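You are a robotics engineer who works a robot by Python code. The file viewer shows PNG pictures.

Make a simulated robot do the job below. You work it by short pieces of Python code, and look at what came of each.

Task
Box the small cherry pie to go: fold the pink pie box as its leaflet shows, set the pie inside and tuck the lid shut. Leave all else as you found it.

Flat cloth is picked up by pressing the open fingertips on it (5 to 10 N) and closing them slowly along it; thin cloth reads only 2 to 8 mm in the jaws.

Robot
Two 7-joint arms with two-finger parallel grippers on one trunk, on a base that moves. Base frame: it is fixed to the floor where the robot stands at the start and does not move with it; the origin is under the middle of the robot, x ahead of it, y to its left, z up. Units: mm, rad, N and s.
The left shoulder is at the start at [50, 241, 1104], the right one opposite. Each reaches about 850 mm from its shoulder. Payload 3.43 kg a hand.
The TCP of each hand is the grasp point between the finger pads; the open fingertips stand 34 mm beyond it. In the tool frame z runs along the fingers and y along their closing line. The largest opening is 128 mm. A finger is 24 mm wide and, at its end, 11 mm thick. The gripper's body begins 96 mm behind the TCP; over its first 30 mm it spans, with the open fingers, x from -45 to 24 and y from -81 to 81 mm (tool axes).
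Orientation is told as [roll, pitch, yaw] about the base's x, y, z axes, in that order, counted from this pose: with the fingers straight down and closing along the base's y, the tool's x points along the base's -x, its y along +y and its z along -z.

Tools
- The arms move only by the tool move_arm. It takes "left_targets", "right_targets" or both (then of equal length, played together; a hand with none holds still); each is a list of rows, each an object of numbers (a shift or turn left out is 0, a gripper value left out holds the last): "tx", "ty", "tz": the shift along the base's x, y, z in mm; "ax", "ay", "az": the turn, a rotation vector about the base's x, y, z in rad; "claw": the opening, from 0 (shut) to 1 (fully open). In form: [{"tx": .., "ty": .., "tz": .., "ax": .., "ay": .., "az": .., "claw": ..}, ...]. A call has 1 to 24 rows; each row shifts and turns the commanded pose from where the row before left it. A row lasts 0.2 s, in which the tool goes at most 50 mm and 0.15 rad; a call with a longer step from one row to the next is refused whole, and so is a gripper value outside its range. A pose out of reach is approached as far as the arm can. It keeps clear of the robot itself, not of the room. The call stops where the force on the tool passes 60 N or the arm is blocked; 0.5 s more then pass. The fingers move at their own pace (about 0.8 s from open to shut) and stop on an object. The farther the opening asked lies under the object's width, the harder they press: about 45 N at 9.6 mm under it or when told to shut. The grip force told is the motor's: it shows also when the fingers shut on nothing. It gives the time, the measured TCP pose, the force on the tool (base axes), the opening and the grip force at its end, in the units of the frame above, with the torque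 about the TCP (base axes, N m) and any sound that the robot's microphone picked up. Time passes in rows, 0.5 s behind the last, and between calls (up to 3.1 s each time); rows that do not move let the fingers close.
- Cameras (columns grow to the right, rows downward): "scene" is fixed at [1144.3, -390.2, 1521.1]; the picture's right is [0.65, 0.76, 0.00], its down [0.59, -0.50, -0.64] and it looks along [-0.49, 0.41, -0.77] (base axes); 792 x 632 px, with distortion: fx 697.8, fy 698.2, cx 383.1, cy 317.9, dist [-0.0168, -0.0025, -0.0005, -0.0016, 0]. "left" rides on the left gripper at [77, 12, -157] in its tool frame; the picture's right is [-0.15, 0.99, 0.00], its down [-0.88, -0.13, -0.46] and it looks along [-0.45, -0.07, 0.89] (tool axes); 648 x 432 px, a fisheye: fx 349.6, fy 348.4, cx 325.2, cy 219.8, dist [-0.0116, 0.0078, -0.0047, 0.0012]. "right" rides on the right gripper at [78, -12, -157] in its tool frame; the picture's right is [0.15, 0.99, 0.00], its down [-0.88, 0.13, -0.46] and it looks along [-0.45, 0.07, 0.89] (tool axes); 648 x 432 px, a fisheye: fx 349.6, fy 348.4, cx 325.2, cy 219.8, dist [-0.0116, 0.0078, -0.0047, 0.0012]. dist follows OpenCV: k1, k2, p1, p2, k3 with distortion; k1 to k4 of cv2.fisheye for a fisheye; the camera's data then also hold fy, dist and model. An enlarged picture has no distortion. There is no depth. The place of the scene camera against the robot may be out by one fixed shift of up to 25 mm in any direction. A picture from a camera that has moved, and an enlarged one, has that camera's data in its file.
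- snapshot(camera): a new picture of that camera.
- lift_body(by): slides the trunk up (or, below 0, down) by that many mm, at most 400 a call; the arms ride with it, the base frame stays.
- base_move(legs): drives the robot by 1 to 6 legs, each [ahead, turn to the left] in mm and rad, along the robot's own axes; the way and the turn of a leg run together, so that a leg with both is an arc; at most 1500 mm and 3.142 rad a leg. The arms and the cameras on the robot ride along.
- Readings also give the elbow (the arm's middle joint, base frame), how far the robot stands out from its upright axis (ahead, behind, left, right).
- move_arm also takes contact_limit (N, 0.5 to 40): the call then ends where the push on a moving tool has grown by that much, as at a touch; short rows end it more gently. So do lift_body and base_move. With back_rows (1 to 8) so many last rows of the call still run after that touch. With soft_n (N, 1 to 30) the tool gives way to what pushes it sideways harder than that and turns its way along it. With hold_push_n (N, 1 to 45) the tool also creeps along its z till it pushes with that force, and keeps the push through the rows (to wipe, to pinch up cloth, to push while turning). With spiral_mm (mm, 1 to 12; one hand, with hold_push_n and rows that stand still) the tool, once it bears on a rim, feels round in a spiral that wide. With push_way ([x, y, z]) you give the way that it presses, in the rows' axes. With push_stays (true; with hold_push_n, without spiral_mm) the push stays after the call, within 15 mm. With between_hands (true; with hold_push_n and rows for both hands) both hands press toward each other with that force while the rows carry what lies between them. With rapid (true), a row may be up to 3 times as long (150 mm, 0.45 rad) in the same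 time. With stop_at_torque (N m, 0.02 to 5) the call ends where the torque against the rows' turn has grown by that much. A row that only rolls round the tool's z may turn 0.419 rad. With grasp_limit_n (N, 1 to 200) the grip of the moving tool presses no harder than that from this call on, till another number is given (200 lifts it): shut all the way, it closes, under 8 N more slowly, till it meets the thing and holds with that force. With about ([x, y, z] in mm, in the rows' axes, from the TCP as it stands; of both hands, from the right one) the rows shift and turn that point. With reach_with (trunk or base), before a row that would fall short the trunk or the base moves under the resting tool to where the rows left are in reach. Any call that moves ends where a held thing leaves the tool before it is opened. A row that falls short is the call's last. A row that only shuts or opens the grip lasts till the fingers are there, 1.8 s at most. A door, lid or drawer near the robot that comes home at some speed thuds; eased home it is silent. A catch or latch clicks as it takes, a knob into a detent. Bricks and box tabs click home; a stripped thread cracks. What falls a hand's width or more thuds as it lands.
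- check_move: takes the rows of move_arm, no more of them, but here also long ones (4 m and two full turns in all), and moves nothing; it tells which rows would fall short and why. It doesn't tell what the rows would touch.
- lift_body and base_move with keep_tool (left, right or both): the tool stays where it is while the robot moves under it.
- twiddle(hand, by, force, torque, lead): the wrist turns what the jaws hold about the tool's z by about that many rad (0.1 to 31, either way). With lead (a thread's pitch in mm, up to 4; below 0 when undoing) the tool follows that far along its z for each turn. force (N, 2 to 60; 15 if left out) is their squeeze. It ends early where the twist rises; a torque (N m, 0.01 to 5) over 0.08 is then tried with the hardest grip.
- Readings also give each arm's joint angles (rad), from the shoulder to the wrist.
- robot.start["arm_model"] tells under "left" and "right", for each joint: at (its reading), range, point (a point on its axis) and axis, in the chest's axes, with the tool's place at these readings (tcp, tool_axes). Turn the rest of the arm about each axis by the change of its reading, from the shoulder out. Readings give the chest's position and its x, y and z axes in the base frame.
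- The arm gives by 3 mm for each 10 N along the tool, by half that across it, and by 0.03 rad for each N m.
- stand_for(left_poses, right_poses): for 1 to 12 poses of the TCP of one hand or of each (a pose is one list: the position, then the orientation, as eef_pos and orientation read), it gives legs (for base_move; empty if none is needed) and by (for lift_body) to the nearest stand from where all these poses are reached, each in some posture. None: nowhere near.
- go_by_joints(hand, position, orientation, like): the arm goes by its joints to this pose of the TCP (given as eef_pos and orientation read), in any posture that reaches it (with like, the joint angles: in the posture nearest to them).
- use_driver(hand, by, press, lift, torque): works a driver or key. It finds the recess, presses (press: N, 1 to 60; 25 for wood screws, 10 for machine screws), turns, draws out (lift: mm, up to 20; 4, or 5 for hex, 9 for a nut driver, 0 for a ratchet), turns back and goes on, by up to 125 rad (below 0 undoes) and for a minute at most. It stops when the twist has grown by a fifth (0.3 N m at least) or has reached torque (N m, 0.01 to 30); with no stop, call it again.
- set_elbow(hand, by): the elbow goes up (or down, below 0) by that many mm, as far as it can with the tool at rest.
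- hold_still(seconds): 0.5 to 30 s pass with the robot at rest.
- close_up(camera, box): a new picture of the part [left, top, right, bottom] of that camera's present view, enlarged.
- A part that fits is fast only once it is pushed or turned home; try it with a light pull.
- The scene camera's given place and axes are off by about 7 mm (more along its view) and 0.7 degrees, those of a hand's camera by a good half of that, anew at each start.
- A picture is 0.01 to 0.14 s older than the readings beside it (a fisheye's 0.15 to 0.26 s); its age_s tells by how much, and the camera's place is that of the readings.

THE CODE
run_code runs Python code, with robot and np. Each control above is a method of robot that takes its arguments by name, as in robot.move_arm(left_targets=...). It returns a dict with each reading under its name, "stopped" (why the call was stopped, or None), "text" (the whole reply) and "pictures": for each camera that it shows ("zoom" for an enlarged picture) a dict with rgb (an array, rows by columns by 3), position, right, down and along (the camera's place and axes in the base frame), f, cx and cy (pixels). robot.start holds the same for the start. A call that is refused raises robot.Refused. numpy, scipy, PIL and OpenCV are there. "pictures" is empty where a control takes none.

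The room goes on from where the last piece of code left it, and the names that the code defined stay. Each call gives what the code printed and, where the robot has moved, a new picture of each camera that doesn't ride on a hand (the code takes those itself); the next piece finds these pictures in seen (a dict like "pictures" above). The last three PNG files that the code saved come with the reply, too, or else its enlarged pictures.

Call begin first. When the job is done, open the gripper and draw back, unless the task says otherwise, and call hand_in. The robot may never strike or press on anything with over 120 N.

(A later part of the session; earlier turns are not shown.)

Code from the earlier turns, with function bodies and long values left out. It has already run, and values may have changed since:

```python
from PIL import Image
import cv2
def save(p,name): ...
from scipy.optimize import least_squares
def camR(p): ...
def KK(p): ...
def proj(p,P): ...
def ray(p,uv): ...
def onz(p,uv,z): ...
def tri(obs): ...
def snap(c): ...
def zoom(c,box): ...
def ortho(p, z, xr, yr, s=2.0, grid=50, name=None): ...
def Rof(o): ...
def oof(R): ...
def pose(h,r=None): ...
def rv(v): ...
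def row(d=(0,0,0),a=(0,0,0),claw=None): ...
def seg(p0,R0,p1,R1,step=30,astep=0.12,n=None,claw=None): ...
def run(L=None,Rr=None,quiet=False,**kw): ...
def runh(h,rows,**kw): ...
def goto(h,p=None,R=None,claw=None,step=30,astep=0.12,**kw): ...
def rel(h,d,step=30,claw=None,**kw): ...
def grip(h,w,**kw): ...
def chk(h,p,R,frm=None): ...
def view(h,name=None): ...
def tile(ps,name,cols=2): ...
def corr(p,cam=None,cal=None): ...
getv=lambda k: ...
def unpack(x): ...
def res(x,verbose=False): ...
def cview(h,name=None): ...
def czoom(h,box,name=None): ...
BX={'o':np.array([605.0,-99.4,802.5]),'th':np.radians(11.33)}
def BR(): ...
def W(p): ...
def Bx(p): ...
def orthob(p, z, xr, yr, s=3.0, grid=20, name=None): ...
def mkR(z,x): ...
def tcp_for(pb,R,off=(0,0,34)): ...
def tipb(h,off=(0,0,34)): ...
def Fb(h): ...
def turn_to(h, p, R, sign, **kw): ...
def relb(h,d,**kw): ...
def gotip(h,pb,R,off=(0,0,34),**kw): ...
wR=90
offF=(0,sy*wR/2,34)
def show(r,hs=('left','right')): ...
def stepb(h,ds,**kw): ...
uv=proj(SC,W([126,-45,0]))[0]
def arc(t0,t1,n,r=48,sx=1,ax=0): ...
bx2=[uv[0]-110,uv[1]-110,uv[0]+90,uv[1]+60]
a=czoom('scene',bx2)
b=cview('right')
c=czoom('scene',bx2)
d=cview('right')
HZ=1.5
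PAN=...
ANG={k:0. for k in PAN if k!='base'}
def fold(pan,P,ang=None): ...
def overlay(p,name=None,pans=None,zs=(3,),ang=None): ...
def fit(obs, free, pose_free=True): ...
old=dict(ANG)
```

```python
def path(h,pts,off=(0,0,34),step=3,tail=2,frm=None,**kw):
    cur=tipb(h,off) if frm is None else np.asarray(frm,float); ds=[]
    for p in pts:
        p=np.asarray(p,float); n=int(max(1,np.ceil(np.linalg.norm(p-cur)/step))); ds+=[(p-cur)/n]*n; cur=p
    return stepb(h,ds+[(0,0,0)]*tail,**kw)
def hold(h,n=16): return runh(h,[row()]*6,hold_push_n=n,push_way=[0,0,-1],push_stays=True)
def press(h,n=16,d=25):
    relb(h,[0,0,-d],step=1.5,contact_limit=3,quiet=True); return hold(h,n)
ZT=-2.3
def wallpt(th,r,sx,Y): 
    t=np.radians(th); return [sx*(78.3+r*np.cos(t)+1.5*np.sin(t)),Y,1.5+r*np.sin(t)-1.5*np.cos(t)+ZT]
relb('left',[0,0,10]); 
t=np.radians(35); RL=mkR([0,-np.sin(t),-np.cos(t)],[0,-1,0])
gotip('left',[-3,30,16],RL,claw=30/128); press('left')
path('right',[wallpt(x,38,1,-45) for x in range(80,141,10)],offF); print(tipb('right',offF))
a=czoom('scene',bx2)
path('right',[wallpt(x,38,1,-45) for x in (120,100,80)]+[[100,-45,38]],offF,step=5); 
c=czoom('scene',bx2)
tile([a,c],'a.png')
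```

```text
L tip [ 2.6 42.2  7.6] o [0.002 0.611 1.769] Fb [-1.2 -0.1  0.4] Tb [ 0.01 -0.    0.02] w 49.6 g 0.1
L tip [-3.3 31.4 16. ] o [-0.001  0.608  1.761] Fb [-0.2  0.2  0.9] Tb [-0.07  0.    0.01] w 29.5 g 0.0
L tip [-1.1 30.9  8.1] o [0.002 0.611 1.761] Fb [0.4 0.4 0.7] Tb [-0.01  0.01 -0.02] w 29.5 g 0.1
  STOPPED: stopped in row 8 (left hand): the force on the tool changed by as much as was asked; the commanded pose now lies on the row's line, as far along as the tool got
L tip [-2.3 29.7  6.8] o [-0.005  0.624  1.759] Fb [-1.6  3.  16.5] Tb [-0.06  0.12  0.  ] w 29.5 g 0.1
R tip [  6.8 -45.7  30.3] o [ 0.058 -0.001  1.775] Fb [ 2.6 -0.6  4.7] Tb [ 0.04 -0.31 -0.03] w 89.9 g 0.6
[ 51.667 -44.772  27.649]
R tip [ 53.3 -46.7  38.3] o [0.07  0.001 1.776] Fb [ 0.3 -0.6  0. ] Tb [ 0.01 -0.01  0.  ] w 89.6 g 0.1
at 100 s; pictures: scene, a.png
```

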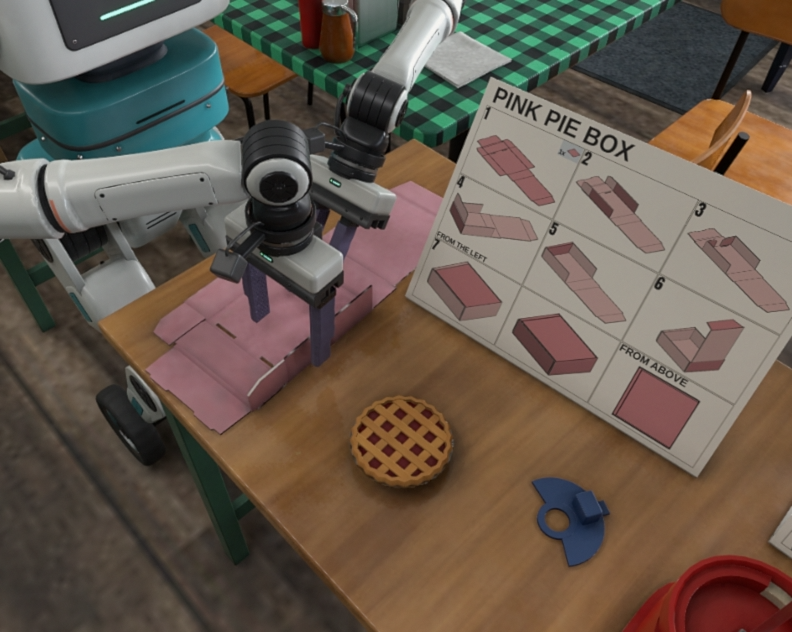

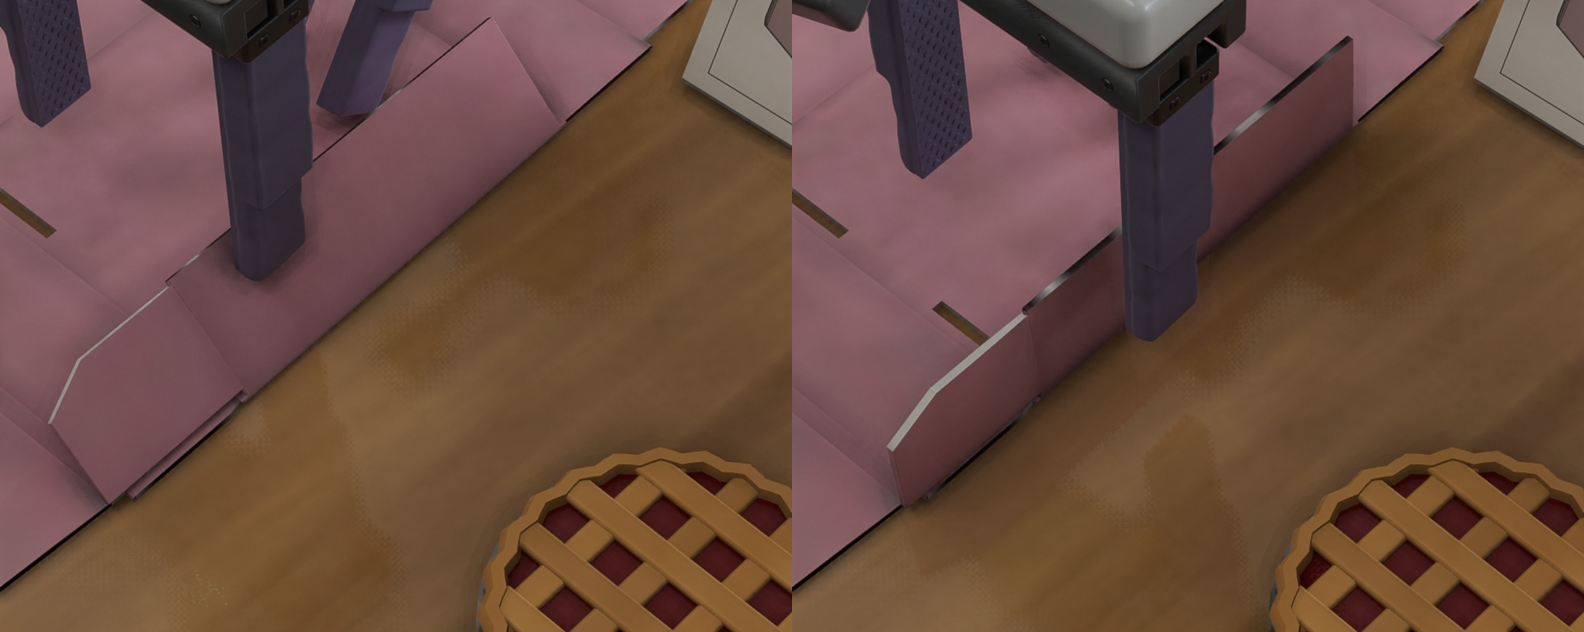

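```python
base_obs=[(c,'base',(61.2,-79,3),(1006-792,366)),(c,'base',(24,-74.3,3),(940-792,302)),(c,'b',(78,131,3),(1442-792,45)),(c,'base',(-24,-79,3),(839-792,237))][1:]
fit(base_obs+[(a,'sf',(126.5,79,3),(489,17)),(a,'sf',(126.5,-80,3),(165,279))],['sf'])
fit(base_obs+[(c,'sf',(126.5,79,3),(1347-792,36)),(c,'sf',(126.5,-80,3),(1022-792,305))],['sf'])
relb('right',[0,0,30])
t=np.radians(4); RN=mkR([np.sin(t),0,-np.cos(t)],[0,-1,0]); offN=(0,wR/2,34)
print(chk('right',tcp_for([-131,-35,5],RN,offN),RN))
gotip('right',[-133,-35,65],RN,offN)
gotip('right',[-133,-35,5],RN,offN)
relb('right',[0,0,-10],step=1,contact_limit=3); print(tipb('right',offN))
stepb('right',[(0,0,-0.8),(0,0,0),(0,0,0)]); print(tipb('right',offN))
czoom('right',[350,130,450,230],'b.png');
```

```text
o [ 602.466 -100.735  802.5  ] th 10.41 {'sf': np.float64(131.9)} res mm [ 0.3 -1.2 -0.3  0.  -0.3 -0.4 -0.1  0.5  0.4  1. ]
o [ 602.881 -100.715  802.5  ] th 10.51 {'sf': np.float64(90.2)} res mm [ 0.7 -0.9 -0.1  0.1  0.  -0.1 -0.2 -0.1 -0.2  1.2]
R tip [ 53.3 -46.2  67.5] o [0.068 0.    1.776] Fb [-0.5  0.3 -0.2] Tb [ 0.01 -0.    0.02] w 89.6 g 0.1
every row is in reach
R tip [-89.1 -35.5  67.8] o [-0.068  0.002  1.751] Fb [ 0.3 -0.5  0.2] Tb [-0.05  0.03  0.02] w 89.6 g 0.1
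R tip [-88.4 -34.8   9.9] o [-0.068  0.003  1.751] Fb [ 0.2 -0.2 -0.2] Tb [ 0.   -0.04 -0.01] w 89.6 g 0.0
R tip [-87.8 -37.1   0.7] o [-0.067  0.001  1.757] Fb [1.3 1.9 1.6] Tb [ 0.06  0.06 -0.09] w 89.5 g 0.0
  STOPPED: stopped in row 10 (right hand): the force on the tool changed by as much as was asked; the commanded pose now lies on the row's line, as far along as the tool got
[-132.676  -37.241   -2.336]
R tip [-87.7 -37.2   0.5] o [-0.067  0.002  1.758] Fb [ 0.1 -0.8  4.2] Tb [-0.    0.19  0.03] w 89.5 g 0.0
[-132.577  -37.339   -2.536]
at 106 s; pictures: scene, b.png
```

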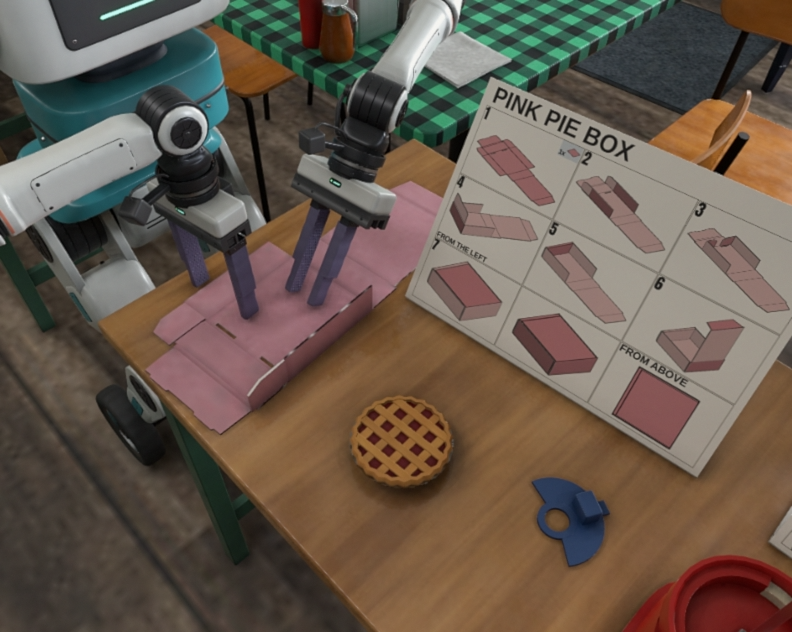

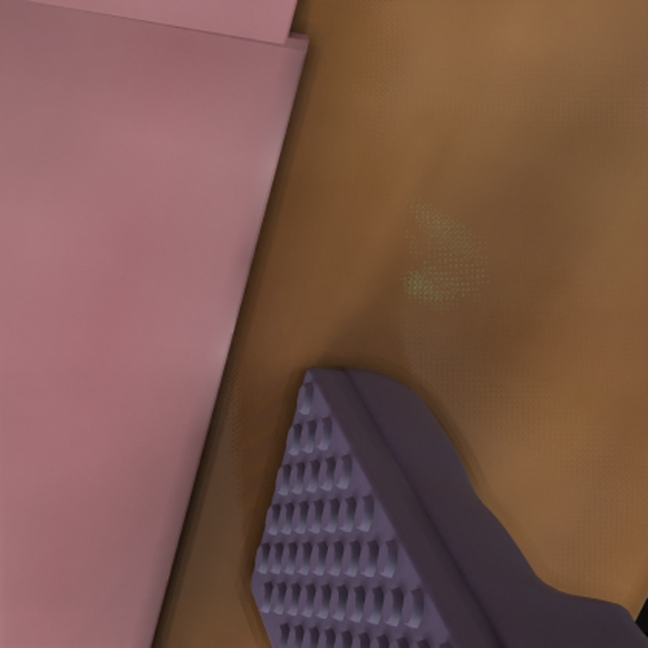

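```python
stepb('right',[(1.3,0,0)]*6+[(0,0,0)]*2); print(tipb('right',offN))
for i in range(6):
    if Fb('right')[0]<-7: break
    stepb('right',[(0.9,0,0)]*2+[(0,0,0)]*2); print(tipb('right',offN))
stepb('right',[(0.1,0,0.8)]*8+[(0,0,0)]*2); print(tipb('right',offN))
for a_,b_ in [(5,15),(15,25),(25,35),(35,45)]:
    if Fb('right')[0]>-1.5: break
    stepb('right',arc(a_,b_,4,sx=-1)+[(0,0,0)]*2); print(b_,tipb('right',offN))
cview('right','b.png');
```

```text
R tip [-81.6 -38.4   1.4] o [-0.067  0.     1.758] Fb [-1.6 -0.   0.4] Tb [-0.03  0.16 -0.01] w 89.8 g 0.6
[-126.518  -38.593   -1.636]
R tip [-79.3 -36.    1.1] o [-0.061 -0.001  1.756] Fb [-3.8  0.6  2.6] Tb [-0.01  0.29 -0.03] w 89.9 g 1.6
[-124.262  -36.083   -1.68 ]
R tip [-78.3 -36.    0.6] o [-0.056  0.002  1.759] Fb [-6.  -1.7  1.7] Tb [-0.05  0.35 -0.02] w 90.2 g 2.6
[-123.21   -36.246   -1.965]
R tip [-78.4 -35.5  -0.3] o [-0.055  0.004  1.76 ] Fb [-7.6 -1.6  2.5] Tb [-0.07  0.46  0.03] w 90.7 g 3.6
[-123.333  -35.735   -2.822]
R tip [-72.5 -35.6   7.1] o [-0.07   0.     1.758] Fb [-0.9 -0.1  0.2] Tb [-0.01  0.02  0.  ] w 89.7 g 0.0
[-117.346  -35.798    3.936]
at 113 s; pictures: scene, b.png
```

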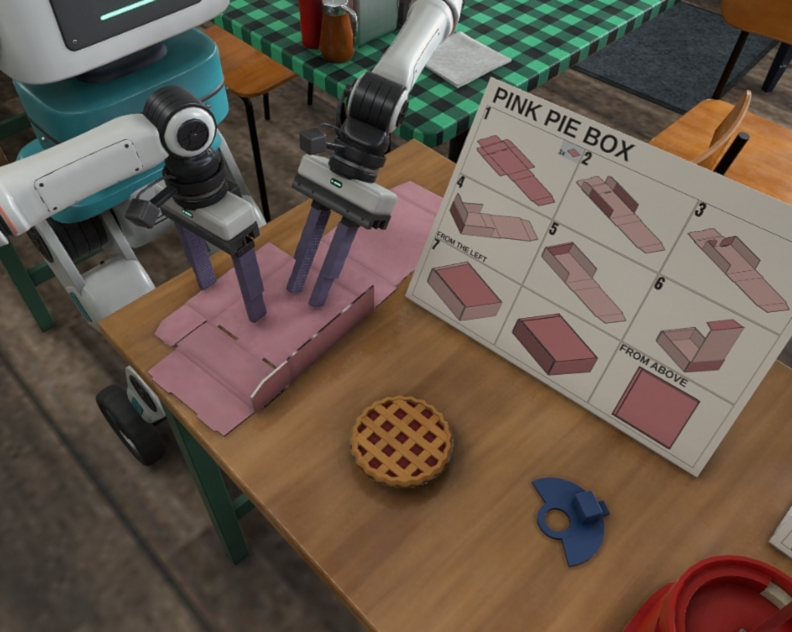

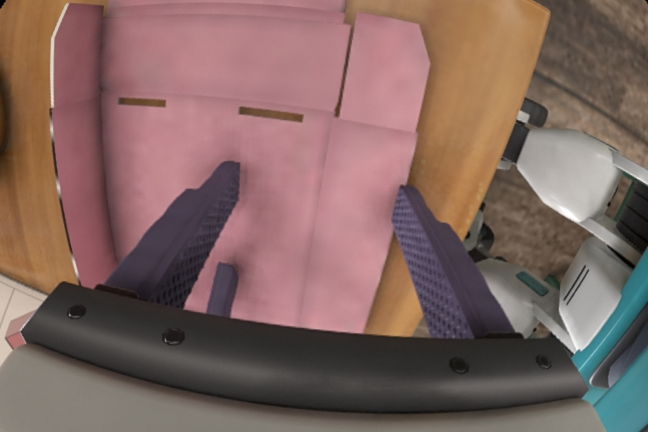

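```python
def slots_fit(p,uvs,free=[],extra=[]):
    # uvs: centres of the slots' ends: near-outer, near-inner, far-inner, far-outer (None if unseen)
    obs=[(p,'base',(x,-76.6,3),uv) for x,uv in zip((-61.2,-24,24,61.2),uvs) if uv is not None]
    fit(obs+extra,free)
p=cview('right')
slots_fit(p,[(302,118),(239,110),(165,103),(119,101)],extra=[(p,'sn',(-126.5,-80,3),(417,133))])
t=np.radians(3); RN=mkR([np.sin(t),0,-np.cos(t)],[0,-1,0])
gotip('right',[-131,-28,5],RN,offN)
relb('right',[0,0,-10],step=1,contact_limit=3); print(tipb('right',offN))
stepb('right',[(0,0,-0.8),(0,0,0),(0,0,0)]); print(tipb('right',offN))
stepb('right',[(1.3,0,0)]*4+[(0,0,0)]*2); print(tipb('right',offN))
for i in range(8):
    if Fb('right')[0]<-6: break
    stepb('right',[(0.7,0,-0.05)]*2+[(0,0,0)]*2); print(tipb('right',offN))
ims=[czoom('right',[350,130,450,230])]
for i in range(3):
    stepb('right',[(0.05,0,0.8)]*2+[(0,0,0)]*2); print(tipb('right',offN))
    ims.append(czoom('right',[350,130,450,230]))
tile(ims,'a.png')
```

```text
o [604.845 -98.281 802.5  ] th 11.3 {} res mm [-0.1  0.1 -0.1 -0.   0.9  0.2  0.1 -0.2 -0.4 -0.2]
R tip [-85.  -27.3   7.4] o [-0.054 -0.001  1.763] Fb [ 0.5  0.3 -0.5] Tb [0.01 0.04 0.03] w 89.7 g 0.1
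R tip [-86.8 -28.6   1.3] o [-0.049 -0.002  1.768] Fb [ 1.2 -0.7  2.4] Tb [-0.03  0.08  0.03] w 89.6 g 0.1
  STOPPED: stopped in row 8 (right hand): the force on the tool changed by as much as was asked; the commanded pose now lies on the row's line, as far along as the tool got
[-131.753  -28.564   -0.863]
R tip [-86.9 -28.6   1.3] o [-0.049 -0.001  1.768] Fb [ 2.  -0.7  1.6] Tb [-0.03  0.01  0.02] w 89.6 g 0.2
[-131.851  -28.581   -0.863]
R tip [-81.3 -27.7   0.2] o [-0.046 -0.001  1.764] Fb [-1.8 -0.5  1.4] Tb [-0.    0.19  0.  ] w 89.8 g 1.1
[-126.271  -27.504   -1.833]
R tip [-81.1 -28.6  -0.1] o [-0.044 -0.001  1.767] Fb [-2.  -0.5  4.1] Tb [-0.03  0.3   0.02] w 89.8 g 1.1
[-126.01   -28.517   -2.046]
R tip [-81.  -28.5  -0.1] o [-0.044 -0.001  1.767] Fb [-2.6 -0.8  3.4] Tb [-0.04  0.29  0.04] w 89.8 g 1.4
[-125.991  -28.419   -2.046]
R tip [-80.8 -29.5  -0.6] o [-0.046  0.     1.766] Fb [-3.8 -0.1  1.5] Tb [-0.03  0.22 -0.03] w 89.8 g 1.5
[-125.703  -29.373   -2.633]
R tip [-79.  -28.1  -0.8] o [-0.041 -0.002  1.765] Fb [-6.5  0.2  1.8] Tb [-0.    0.3  -0.06] w 90.1 g 3.0
[-123.999  -28.002   -2.616]
R tip [-79.5 -29.3  -0.3] o [-0.042  0.001  1.765] Fb [-5.6 -0.9 -1. ] Tb [-0.    0.18  0.01] w 90.0 g 2.3
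[-124.474  -29.129   -2.159]
R tip [-78.7 -29.2   1.3] o [-0.046 -0.002  1.766] Fb [-5.  -0.3 -1.5] Tb [-0.04  0.13 -0.05] w 90.1 g 2.8
[-123.624  -29.104   -0.733]
R tip [-79.4 -28.1   4. ] o [-0.046 -0.002  1.766] Fb [-4.5 -0.3 -1.9] Tb [-0.02  0.06 -0.02] w 90.1 g 2.5
[-124.33   -28.045    1.967]
at 124 s; pictures: scene, a.png
```

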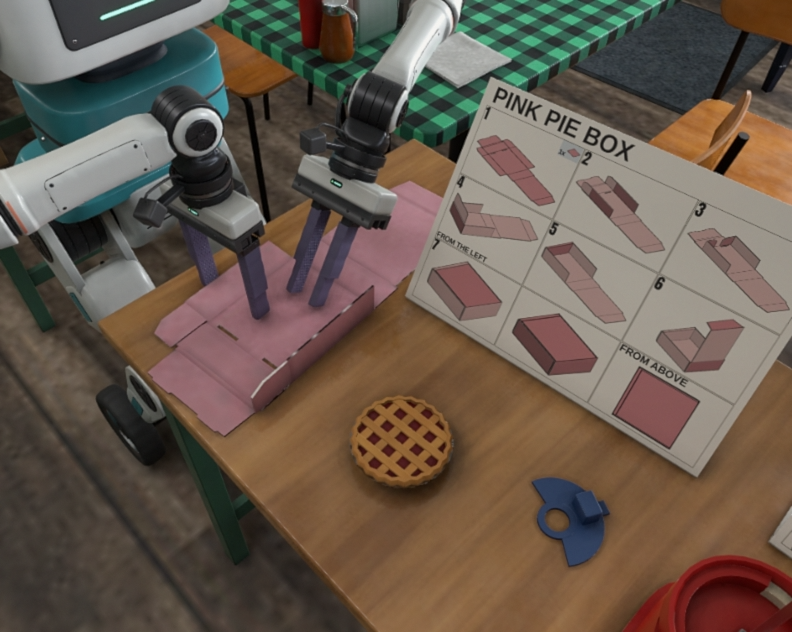

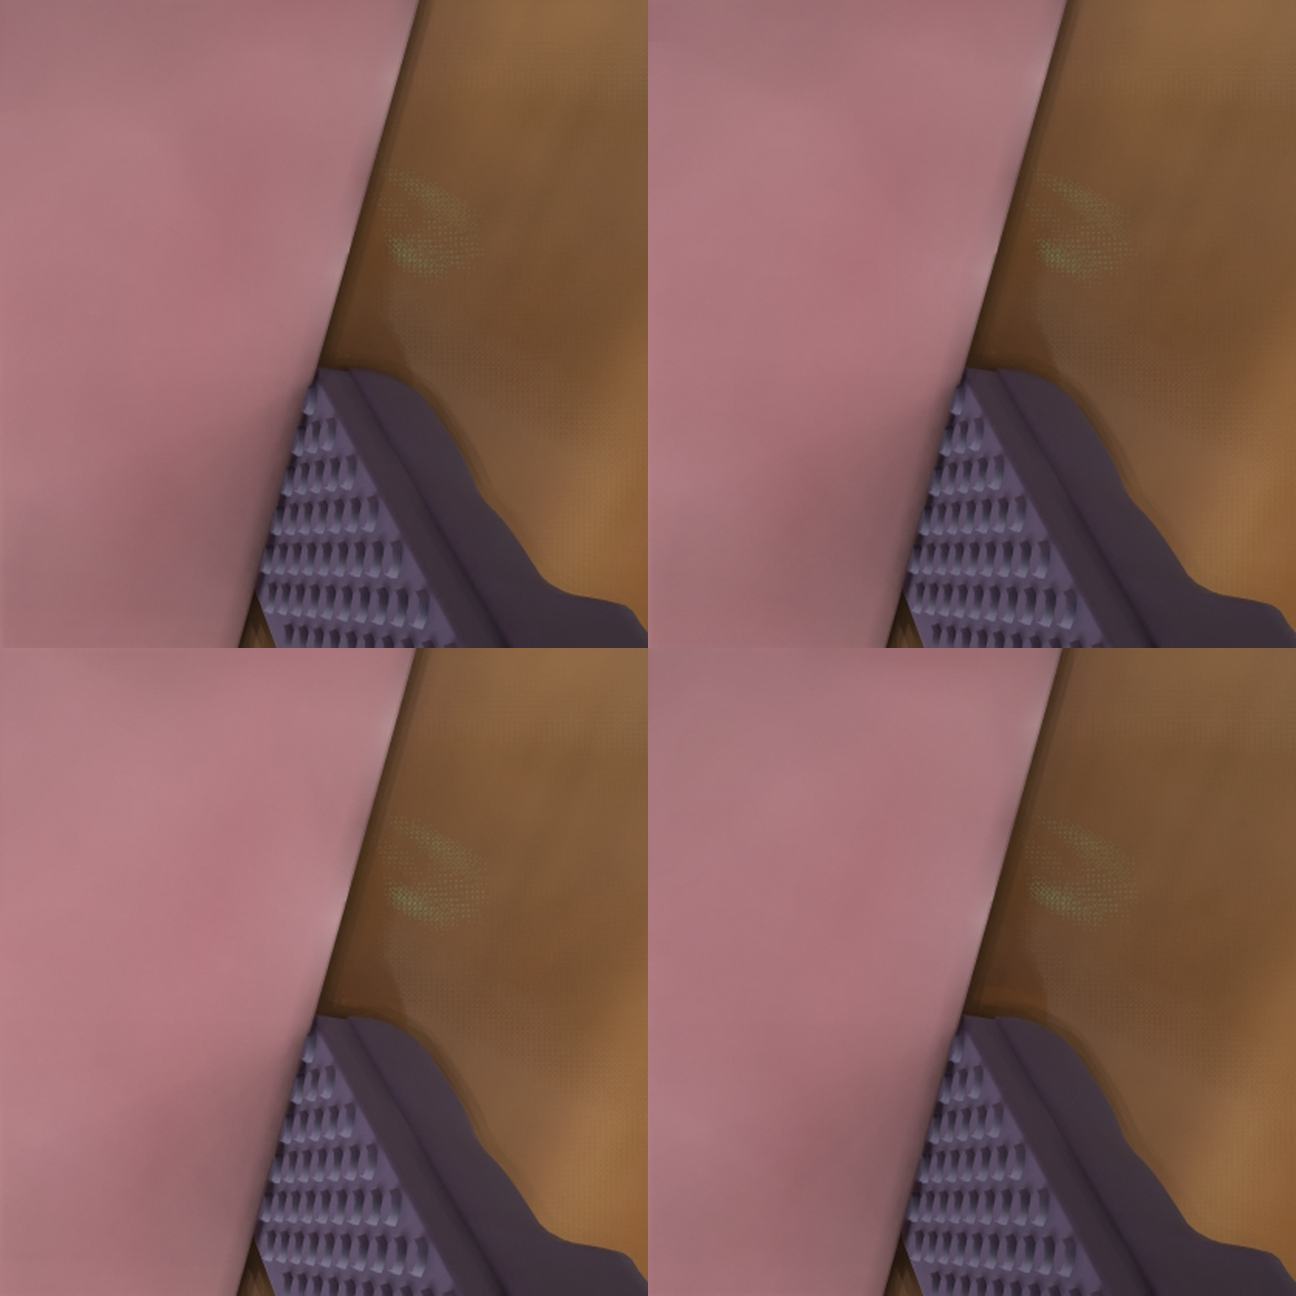

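```python
ds=arc(5,25,6,sx=-1); ds=[(d[0]+0.25,0,d[2]) for d in ds]
stepb('right',ds); print(tipb('right',offN))
if Fb('right')[0]<-1.5:
    stepb('right',arc(25,70,12,sx=-1)); print(tipb('right',offN))
cview('right','b.png');
```

```text
R tip [-73.4 -30.6  16.9] o [-0.039  0.001  1.771] Fb [-7.4 -1.9 -1.6] Tb [0.01 0.17 0.04] w 90.4 g 3.3
[-118.325  -30.743   15.171]
R tip [-44.6 -27.8  44.1] o [-0.044 -0.003  1.768] Fb [-5.2  0.9  0.9] Tb [ 0.02  0.17 -0.04] w 90.1 g 1.8
[-89.572 -27.816  42.154]
at 128 s; pictures: scene, b.png
```

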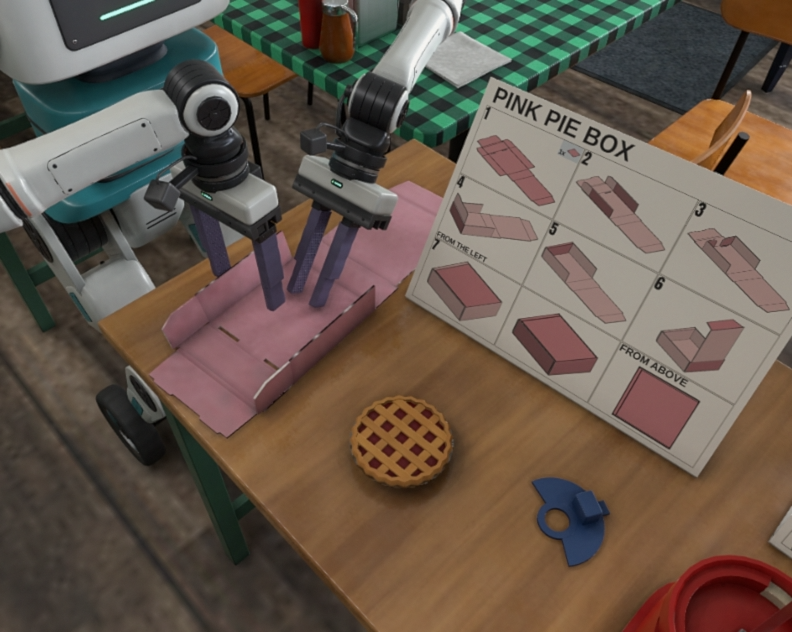

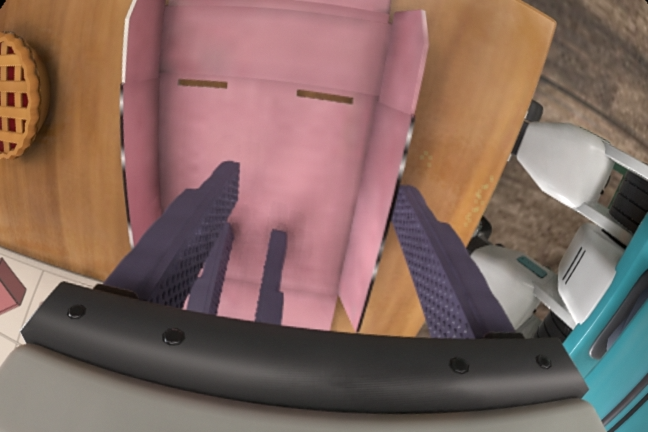

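```python
stepb('right',[(1.5,0,-1.2)]*8+[(1.8,0,-0.2)]*5); print(tipb('right',offN))
stepb('right',[(-4,0,0)]*9+[(0,0,0)]*2); print(tipb('right',offN))
def findslots(p):
    # dark, non-pink strips near the model's slots -> their ends
    out=[]
    s=5.;xr=(-75,75);yr=(-92,-62)
    im=orthob(p,3,xr,yr,s,grid=0).astype(float)
    pk=(im[...,0]+im[...,2])/2-im[...,1]; v=im.sum(2)
    m=((im[...,2]<0.72*np.median(im[...,2]))&(pk<0.5*np.median(pk))).astype(np.uint8)
    n,lab,st,cen=cv2.connectedComponentsWithStats(m)
    for i in range(1,n):
        x,y,w,h,ar=st[i]
        if 30*s<h<44*s and w<9*s and ar>60*s*s:
            out.append([xr[1]-(cen[i][1]+.5)/s,yr[1]-(cen[i][0]+.5)/s])
    return np.array(sorted(out))
def relocate(p):
    c=findslots(p); print('slots',c.ravel())
    if len(c)==2:
        dth=np.arctan2(c[1,1]-c[0,1],c[1,0]-c[0,0]); mid=W([*c.mean(0),0]); BX['th']+=dth
        BX['o']=mid-BR()@np.array([0,-76.6,0]); print('o',BX['o'],'th',np.degrees(BX['th']))
p=cview('right'); relocate(p)
path('right',[wallpt(x,38,-1,-35) for x in range(80,141,10)],offN); print(tipb('right',offN))
bx3=[140,215,400,440]
a=czoom('scene',bx3)
path('right',[wallpt(x,38,-1,-35) for x in (120,100,80)]+[[-100,-35,38]],offN,step=5); 
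c=czoom('scene',bx3)
ANG['sn']=132; i1=overlay(a,pans=['sn','en','sf','f']); ANG['sn']=90; i2=overlay(c,pans=['sn','en','sf','f'])
tile([i1,i2],'a.png')
```

```text
R tip [-22.8 -28.4  35. ] o [-0.04   0.001  1.768] Fb [-4.2 -1.1  3.6] Tb [-0.02  0.26  0.01] w 90.0 g 2.0
[-67.77  -28.368  33.228]
R tip [-57.2 -27.6  34. ] o [-0.053 -0.002  1.766] Fb [-0.1 -0.4 -0.3] Tb [ 0.01 -0.01  0.  ] w 89.7 g 0.1
[-102.151  -27.532   31.664]
slots [-41.478 -77.431  44.773 -76.484]
o [605.706 -98.478 802.5  ] th 11.930036273329433
R tip [ -6.  -36.7  31.2] o [-0.043 -0.001  1.766] Fb [-2.9  0.9  4.5] Tb [ 0.06  0.32 -0.02] w 89.8 g 1.4
[-50.941 -36.073  29.297]
R tip [-53.3 -35.3  37.3] o [-0.053 -0.002  1.767] Fb [ 0.2  0.1 -0.4] Tb [ 0.01 -0.01 -0.02] w 89.6 g 0.0
at 143 s; pictures: scene, a.png
```

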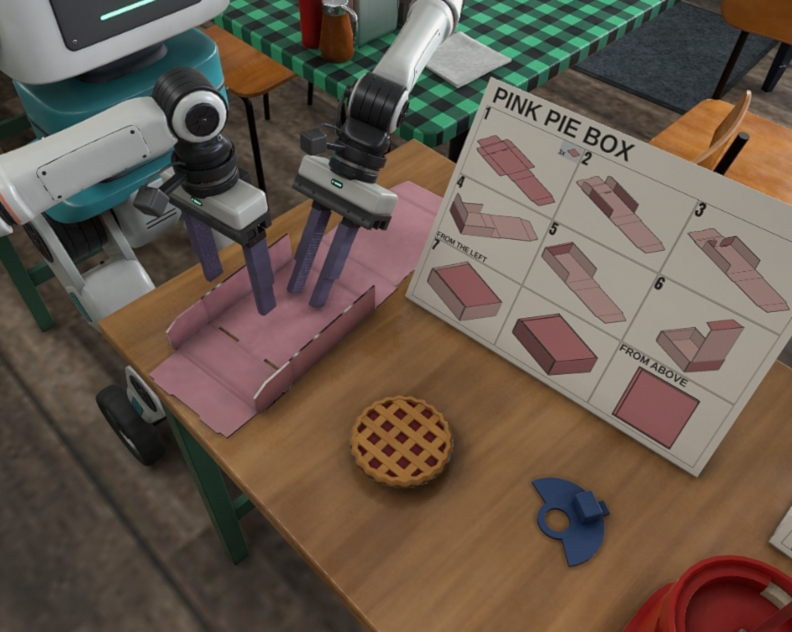

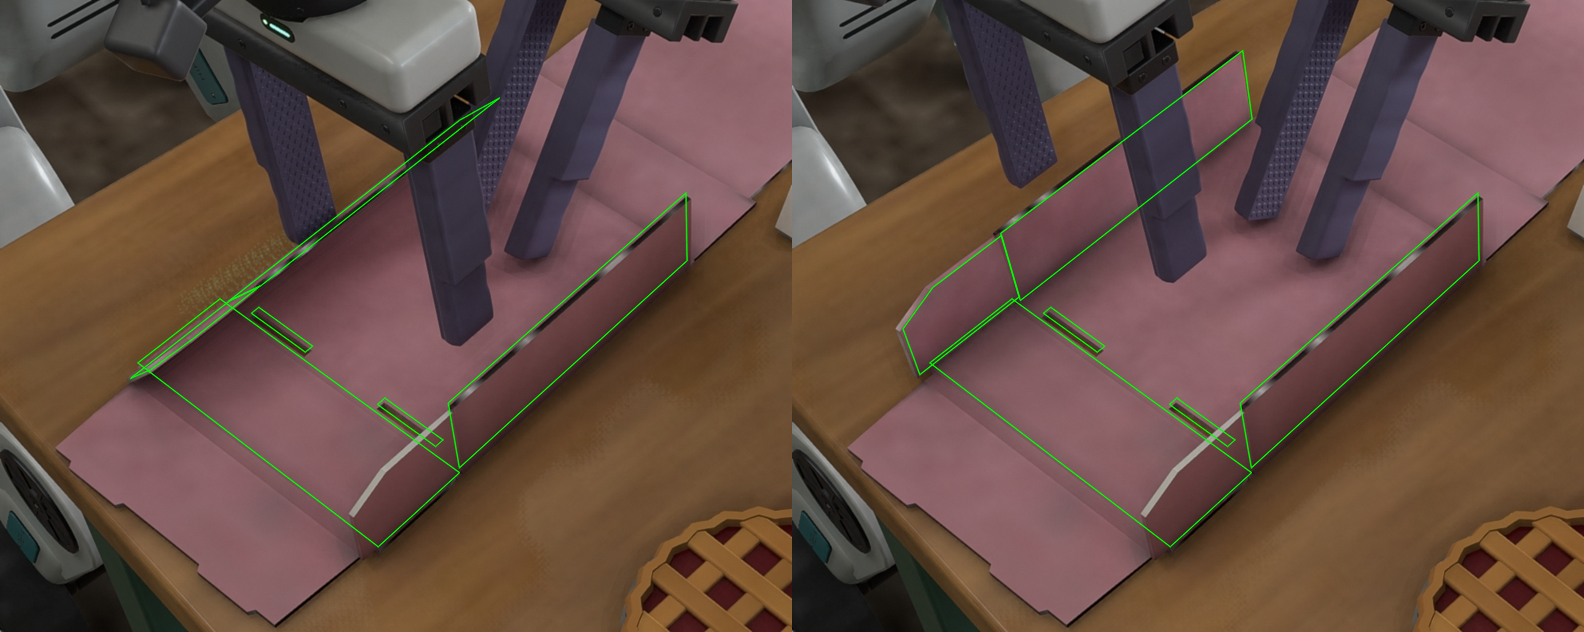

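```python
def earpt(th,sx,rho=42,z=13):
    t=np.radians(th); d=np.array([-np.sin(t),-np.cos(t)]); n=np.array([-np.cos(t),np.sin(t)])
    s=11*abs(np.cos(t))+12*abs(np.sin(t))+1.5
    c=np.array([78.3,-80])+rho*d-s*n
    return [sx*c[0],c[1],z]
relb('right',[0,0,35])
RR=mkR([0,0,-1],[0,-1,0])
gotip('right',[-102,-122,70],RR,claw=0)
gotip('right',[-102,-122,13],RR)
path('right',[earpt(x,-1) for x in range(0,126,5)]+[earpt(127,-1)],step=5)
a=czoom('scene',bx3); b=cview('right')
path('right',[earpt(x,-1) for x in range(120,59,-10)],step=6)
c=czoom('scene',bx3); d=cview('right')
ANG['en']=127; i1=overlay(a,pans=['sn','en']); j1=overlay(b,pans=['sn','en']); ANG['en']=86; i2=overlay(c,pans=['sn','en']); j2=overlay(d,pans=['sn','en'])
tile([i1,i2],'a.png'); tile([j1,j2],'b.png')
```

```text
R tip [-55.  -37.   71.7] o [-0.05  -0.002  1.767] Fb [-0.6 -0.2  0.1] Tb [ 0.01 -0.    0.  ] w 89.6 g 0.1
R tip [-100.  -122.5   71.9] o [-0.002  0.002  1.775] Fb [ 0.6  0.2 -0.2] Tb [-0.    0.04  0.04] w 0.1 g 34.6
R tip [-102.3 -119.9   11.8] o [-0.001  0.004  1.785] Fb [-0.5 -0.2  0.1] Tb [ 0.01 -0.01  0.  ] w 0.1 g 34.4
R tip [-36.3 -68.4  12.3] o [-0.001  0.004  1.783] Fb [ 0.3 -1.3  1.4] Tb [0.04 0.04 0.02] w 0.1 g 35.5
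R tip [ -48.8 -116.9   13.9] o [-0.001  0.004  1.783] Fb [0.3 0.  0.3] Tb [ 0.02 -0.01 -0.02] w 0.1 g 34.9
at 156 s; pictures: scene, a.png, b.png
```

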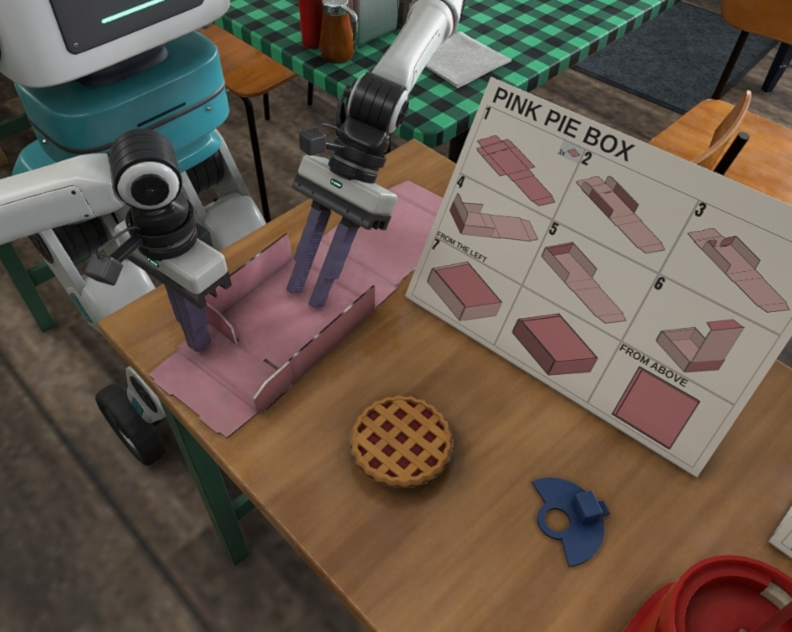

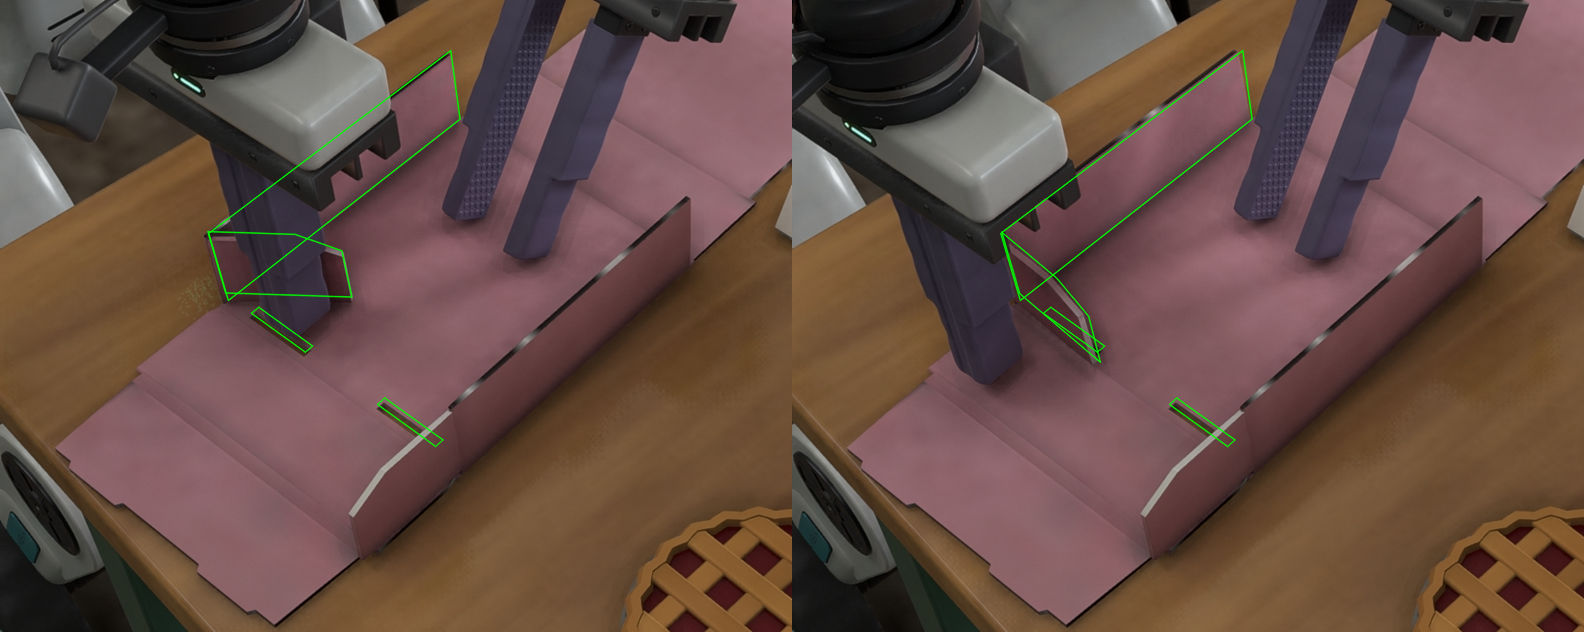

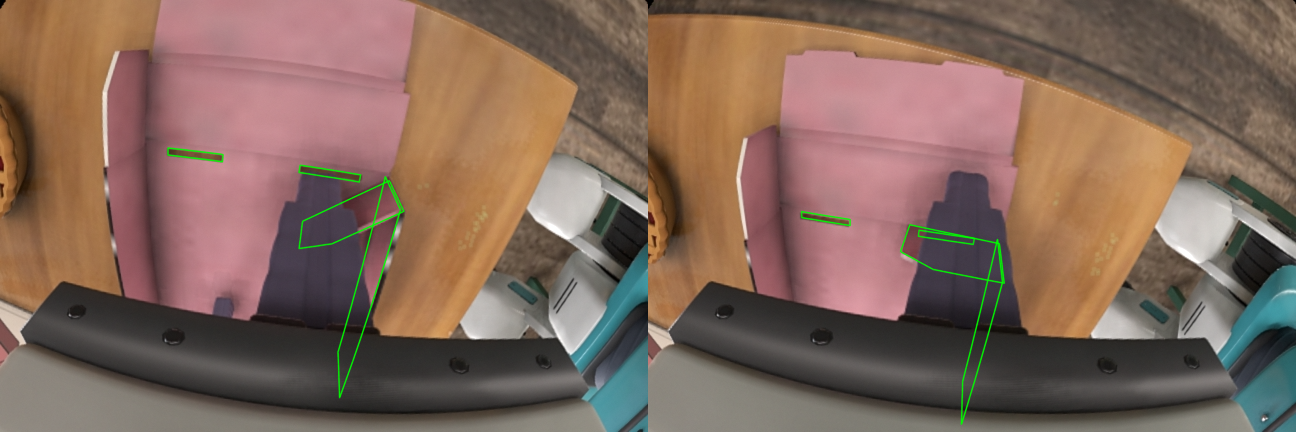

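```python
relb('right',[0,-5,55])
RR=mkR([0,0,-1],[0,-1,0])
gotip('right',[102,-122,68],RR)
gotip('right',[102,-122,13],RR)
path('right',[earpt(x,1) for x in range(0,126,5)]+[earpt(128,1)],step=5)
path('right',[earpt(x,1) for x in range(120,59,-10)],step=6)
relb('right',[0,-5,55])
gotip('right',[0,-120,70],RR,claw=1)
c=czoom('scene',bx3); d=cview('right'); relocate(d)
ANG['ef']=86; i2=overlay(c,pans=['sn','en','sf','ef']); j2=overlay(d,pans=['sn','en','sf','ef'])
tile([c,i2],'a.png'); czoom('right',[180,100,470,300],'b.png');
```

```text
R tip [ -47.2 -119.8   69.6] o [-0.003  0.002  1.783] Fb [0.6 0.3 0.4] Tb [-0.    0.03  0.02] w 0.1 g 34.9
R tip [ 100.8 -123.1   66.3] o [ 0.004 -0.003  1.776] Fb [ 0.3  0.  -0.9] Tb [0.09 0.03 0.01] w 0.1 g 34.9
R tip [ 101.4 -122.9   12. ] o [-0.001 -0.001  1.784] Fb [-0.2 -0.5  0.7] Tb [ 0.02 -0.01 -0.02] w 0.1 g 35.3
R tip [ 34.  -67.9  15.4] o [-0.001 -0.001  1.784] Fb [-0.2 -1.   0.8] Tb [ 0.01  0.01 -0.01] w 0.1 g 34.9
R tip [  51.1 -114.9   10.1] o [-0.001 -0.001  1.784] Fb [-0.3 -0.   0.4] Tb [ 0.02 -0.01  0.02] w 0.1 g 35.5
R tip [  50.7 -121.9   66.2] o [-0.001 -0.001  1.784] Fb [ 0.3 -0.7 -0.7] Tb [-0.01  0.02 -0.02] w 0.1 g 34.8
R tip [  -0.1 -119.    71. ] o [-0.003 -0.001  1.776] Fb [0.2 0.1 0.1] Tb [0.   0.02 0.  ] w 127.7 g 0.0
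slots []
at 171 s; pictures: scene, a.png, b.png
```

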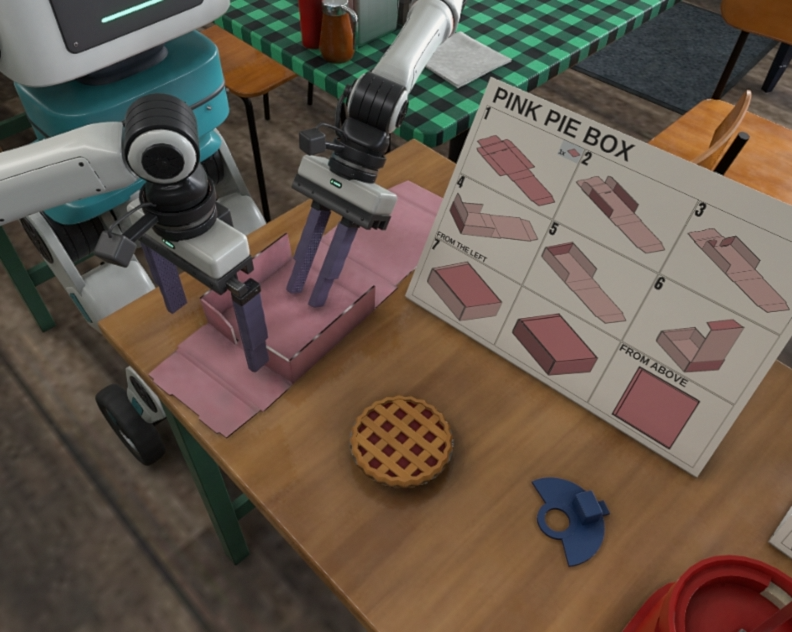

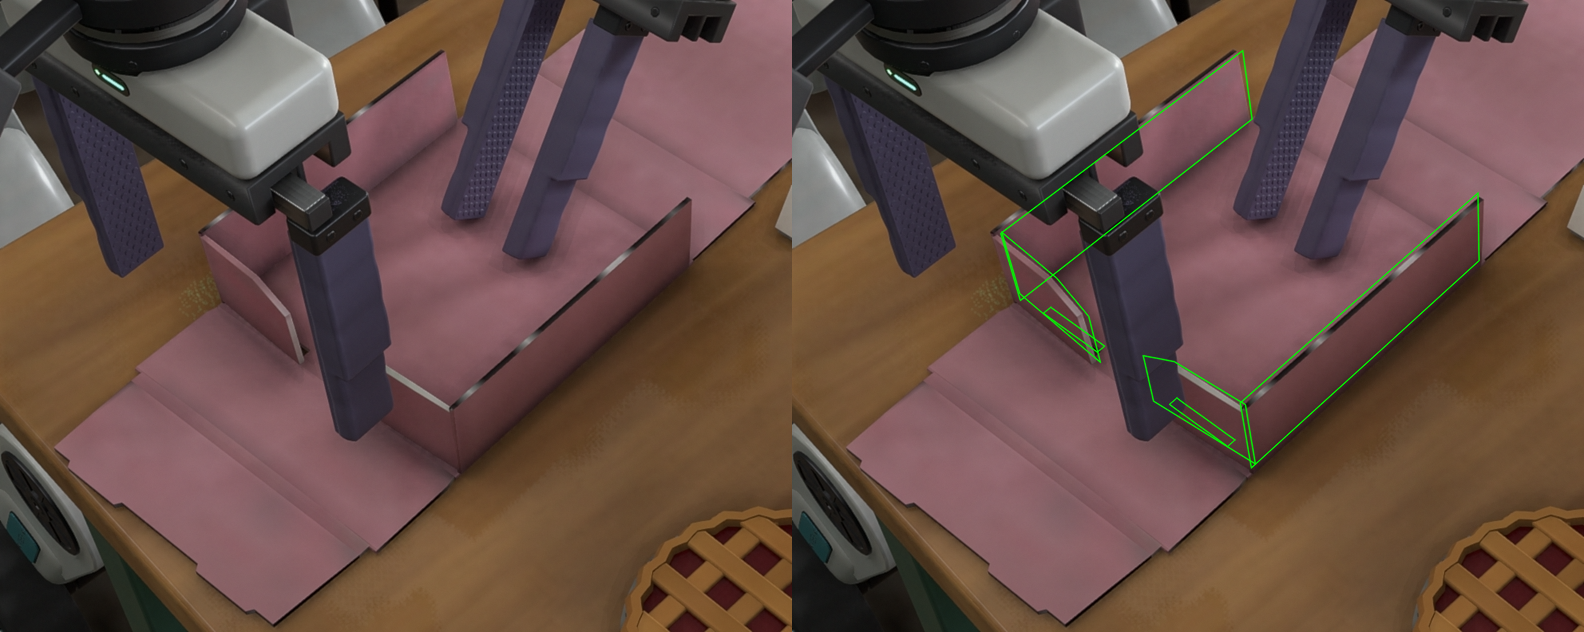

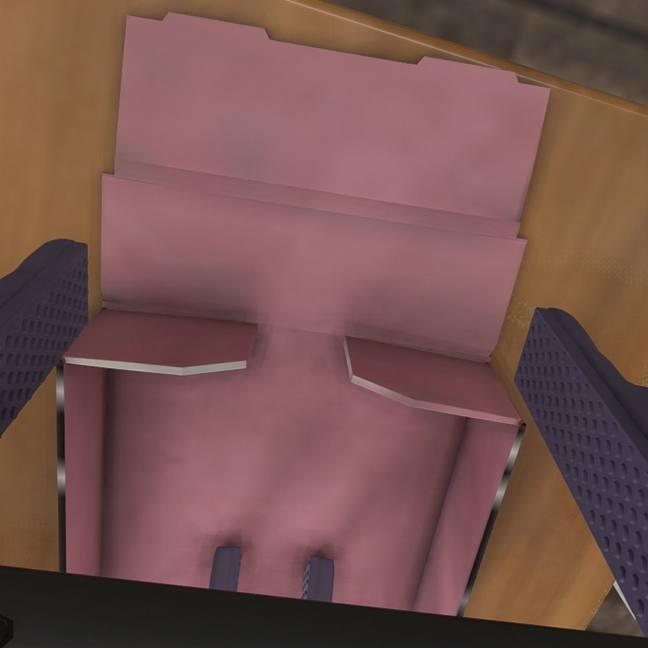

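```python
RV=mkR([0,0,-1],[1,0,0])
gotip('right',[0,-190,90],RV,claw=40/128)
r=stepb('left',[(0,0,0)]*3+[(-0.6,-2,0)]*15+[(0,0,0)]*2,hold_push_n=9,push_way=[0,0,-1],push_stays=True)
BX['o']=W([-9,-30,0])
c=czoom('scene',[110,215,400,460]); overlay(c,'a.png'); d=cview('right'); overlay(d,'b.png');
```

```text
R tip [   0.3 -188.9   91. ] o [ 0.004  0.009 -2.935] Fb [-0.6 -0.2  0.1] Tb [ 0.01  0.02 -0.01] w 40.2 g 0.2
L tip [-14.1  -1.6   8.6] o [-0.008  0.611  1.755] Fb [1.2 3.3 8.3] Tb [0.05 0.01 0.  ] w 29.7 g 0.1
at 178 s; pictures: scene, a.png, b.png
```

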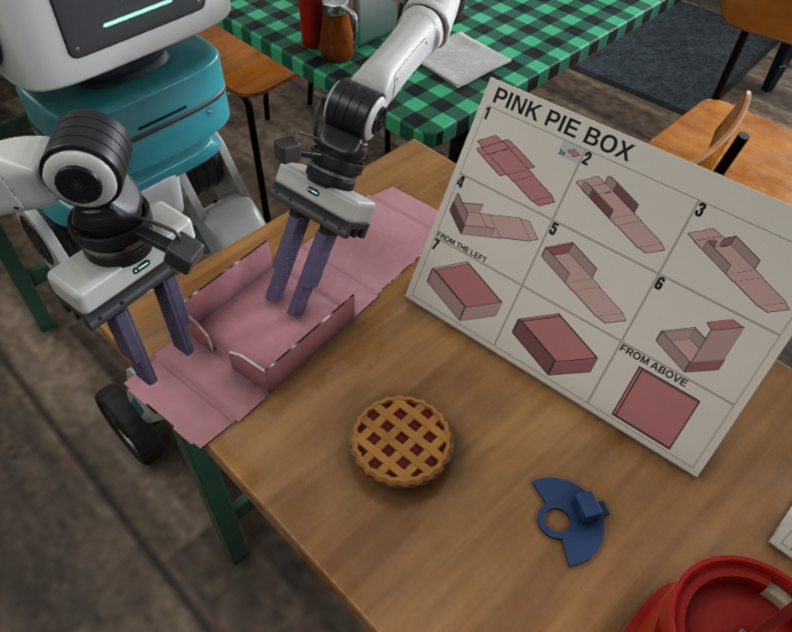

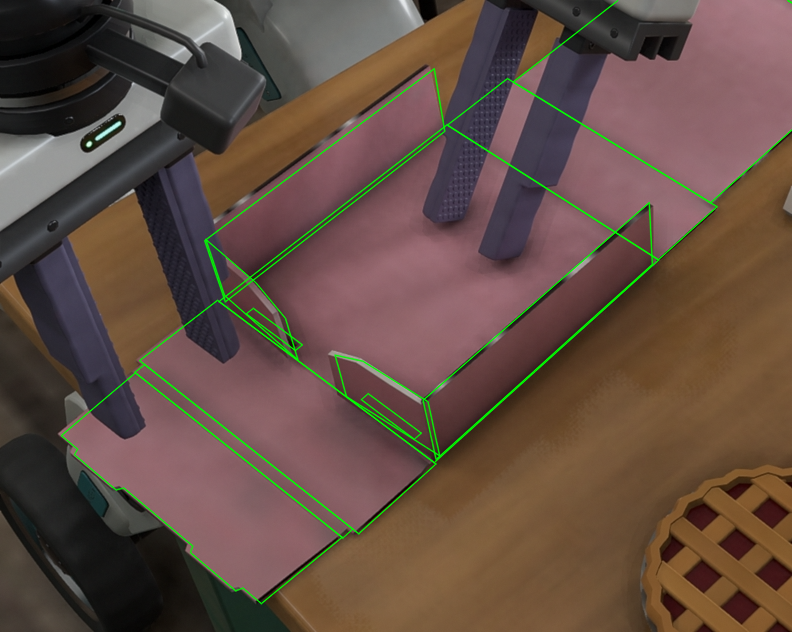

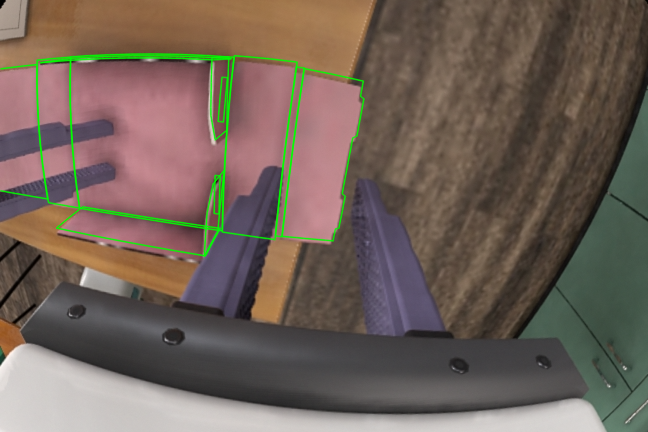

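```python
hold('left',18)
print('table edge',Bx(onz(d,[(371,15),(360,70),(302,250),(290,290)],802)))
def RT(al): 
    a=np.radians(al); return mkR([0,np.sin(a),-np.cos(a)],[1,0,0])
offB=(0,-29,33)
print(chk('right',tcp_for([0,-200,-16],RT(35),offB),RT(35)))
gotip('right',[0,-205,30],RT(35),offB)
gotip('right',[0,-200,-18],RT(35),offB,step=10,contact_limit=5)
path('right',[[0,-178,-18]],offB,contact_limit=4)
c=czoom('scene',[90,280,330,480],'a.png'); d=cview('right'); overlay(d,'b.png');
```

```text
L tip [-5.1 28.2  8.4] o [-0.007  0.617  1.753] Fb [-0.3  6.  18.5] Tb [-0.    0.14 -0.05] w 29.7 g 0.0
table edge [[ 126.816 -183.522   -0.5  ]
 [  80.53  -182.669   -0.5  ]
 [ -89.348 -159.559   -0.5  ]
 [-139.378 -153.258   -0.5  ]]
every row is in reach
R tip [   0.2 -230.1   12.7] o [-0.617 -0.005 -2.925] Fb [-0.1  0.1 -0.3] Tb [-0.04 -0.01  0.02] w 40.2 g 0.0
R tip [  -0.  -223.2  -35.8] o [-0.603  0.003 -2.935] Fb [-0.5  0.1  0. ] Tb [ 0.03 -0.03  0.02] w 40.2 g 0.1
R tip [   0.1 -200.5  -33.8] o [-0.603  0.003 -2.935] Fb [-0.1  0.3  0.6] Tb [-0.   -0.01 -0.01] w 40.2 g 0.0
at 185 s; pictures: scene, a.png, b.png
```

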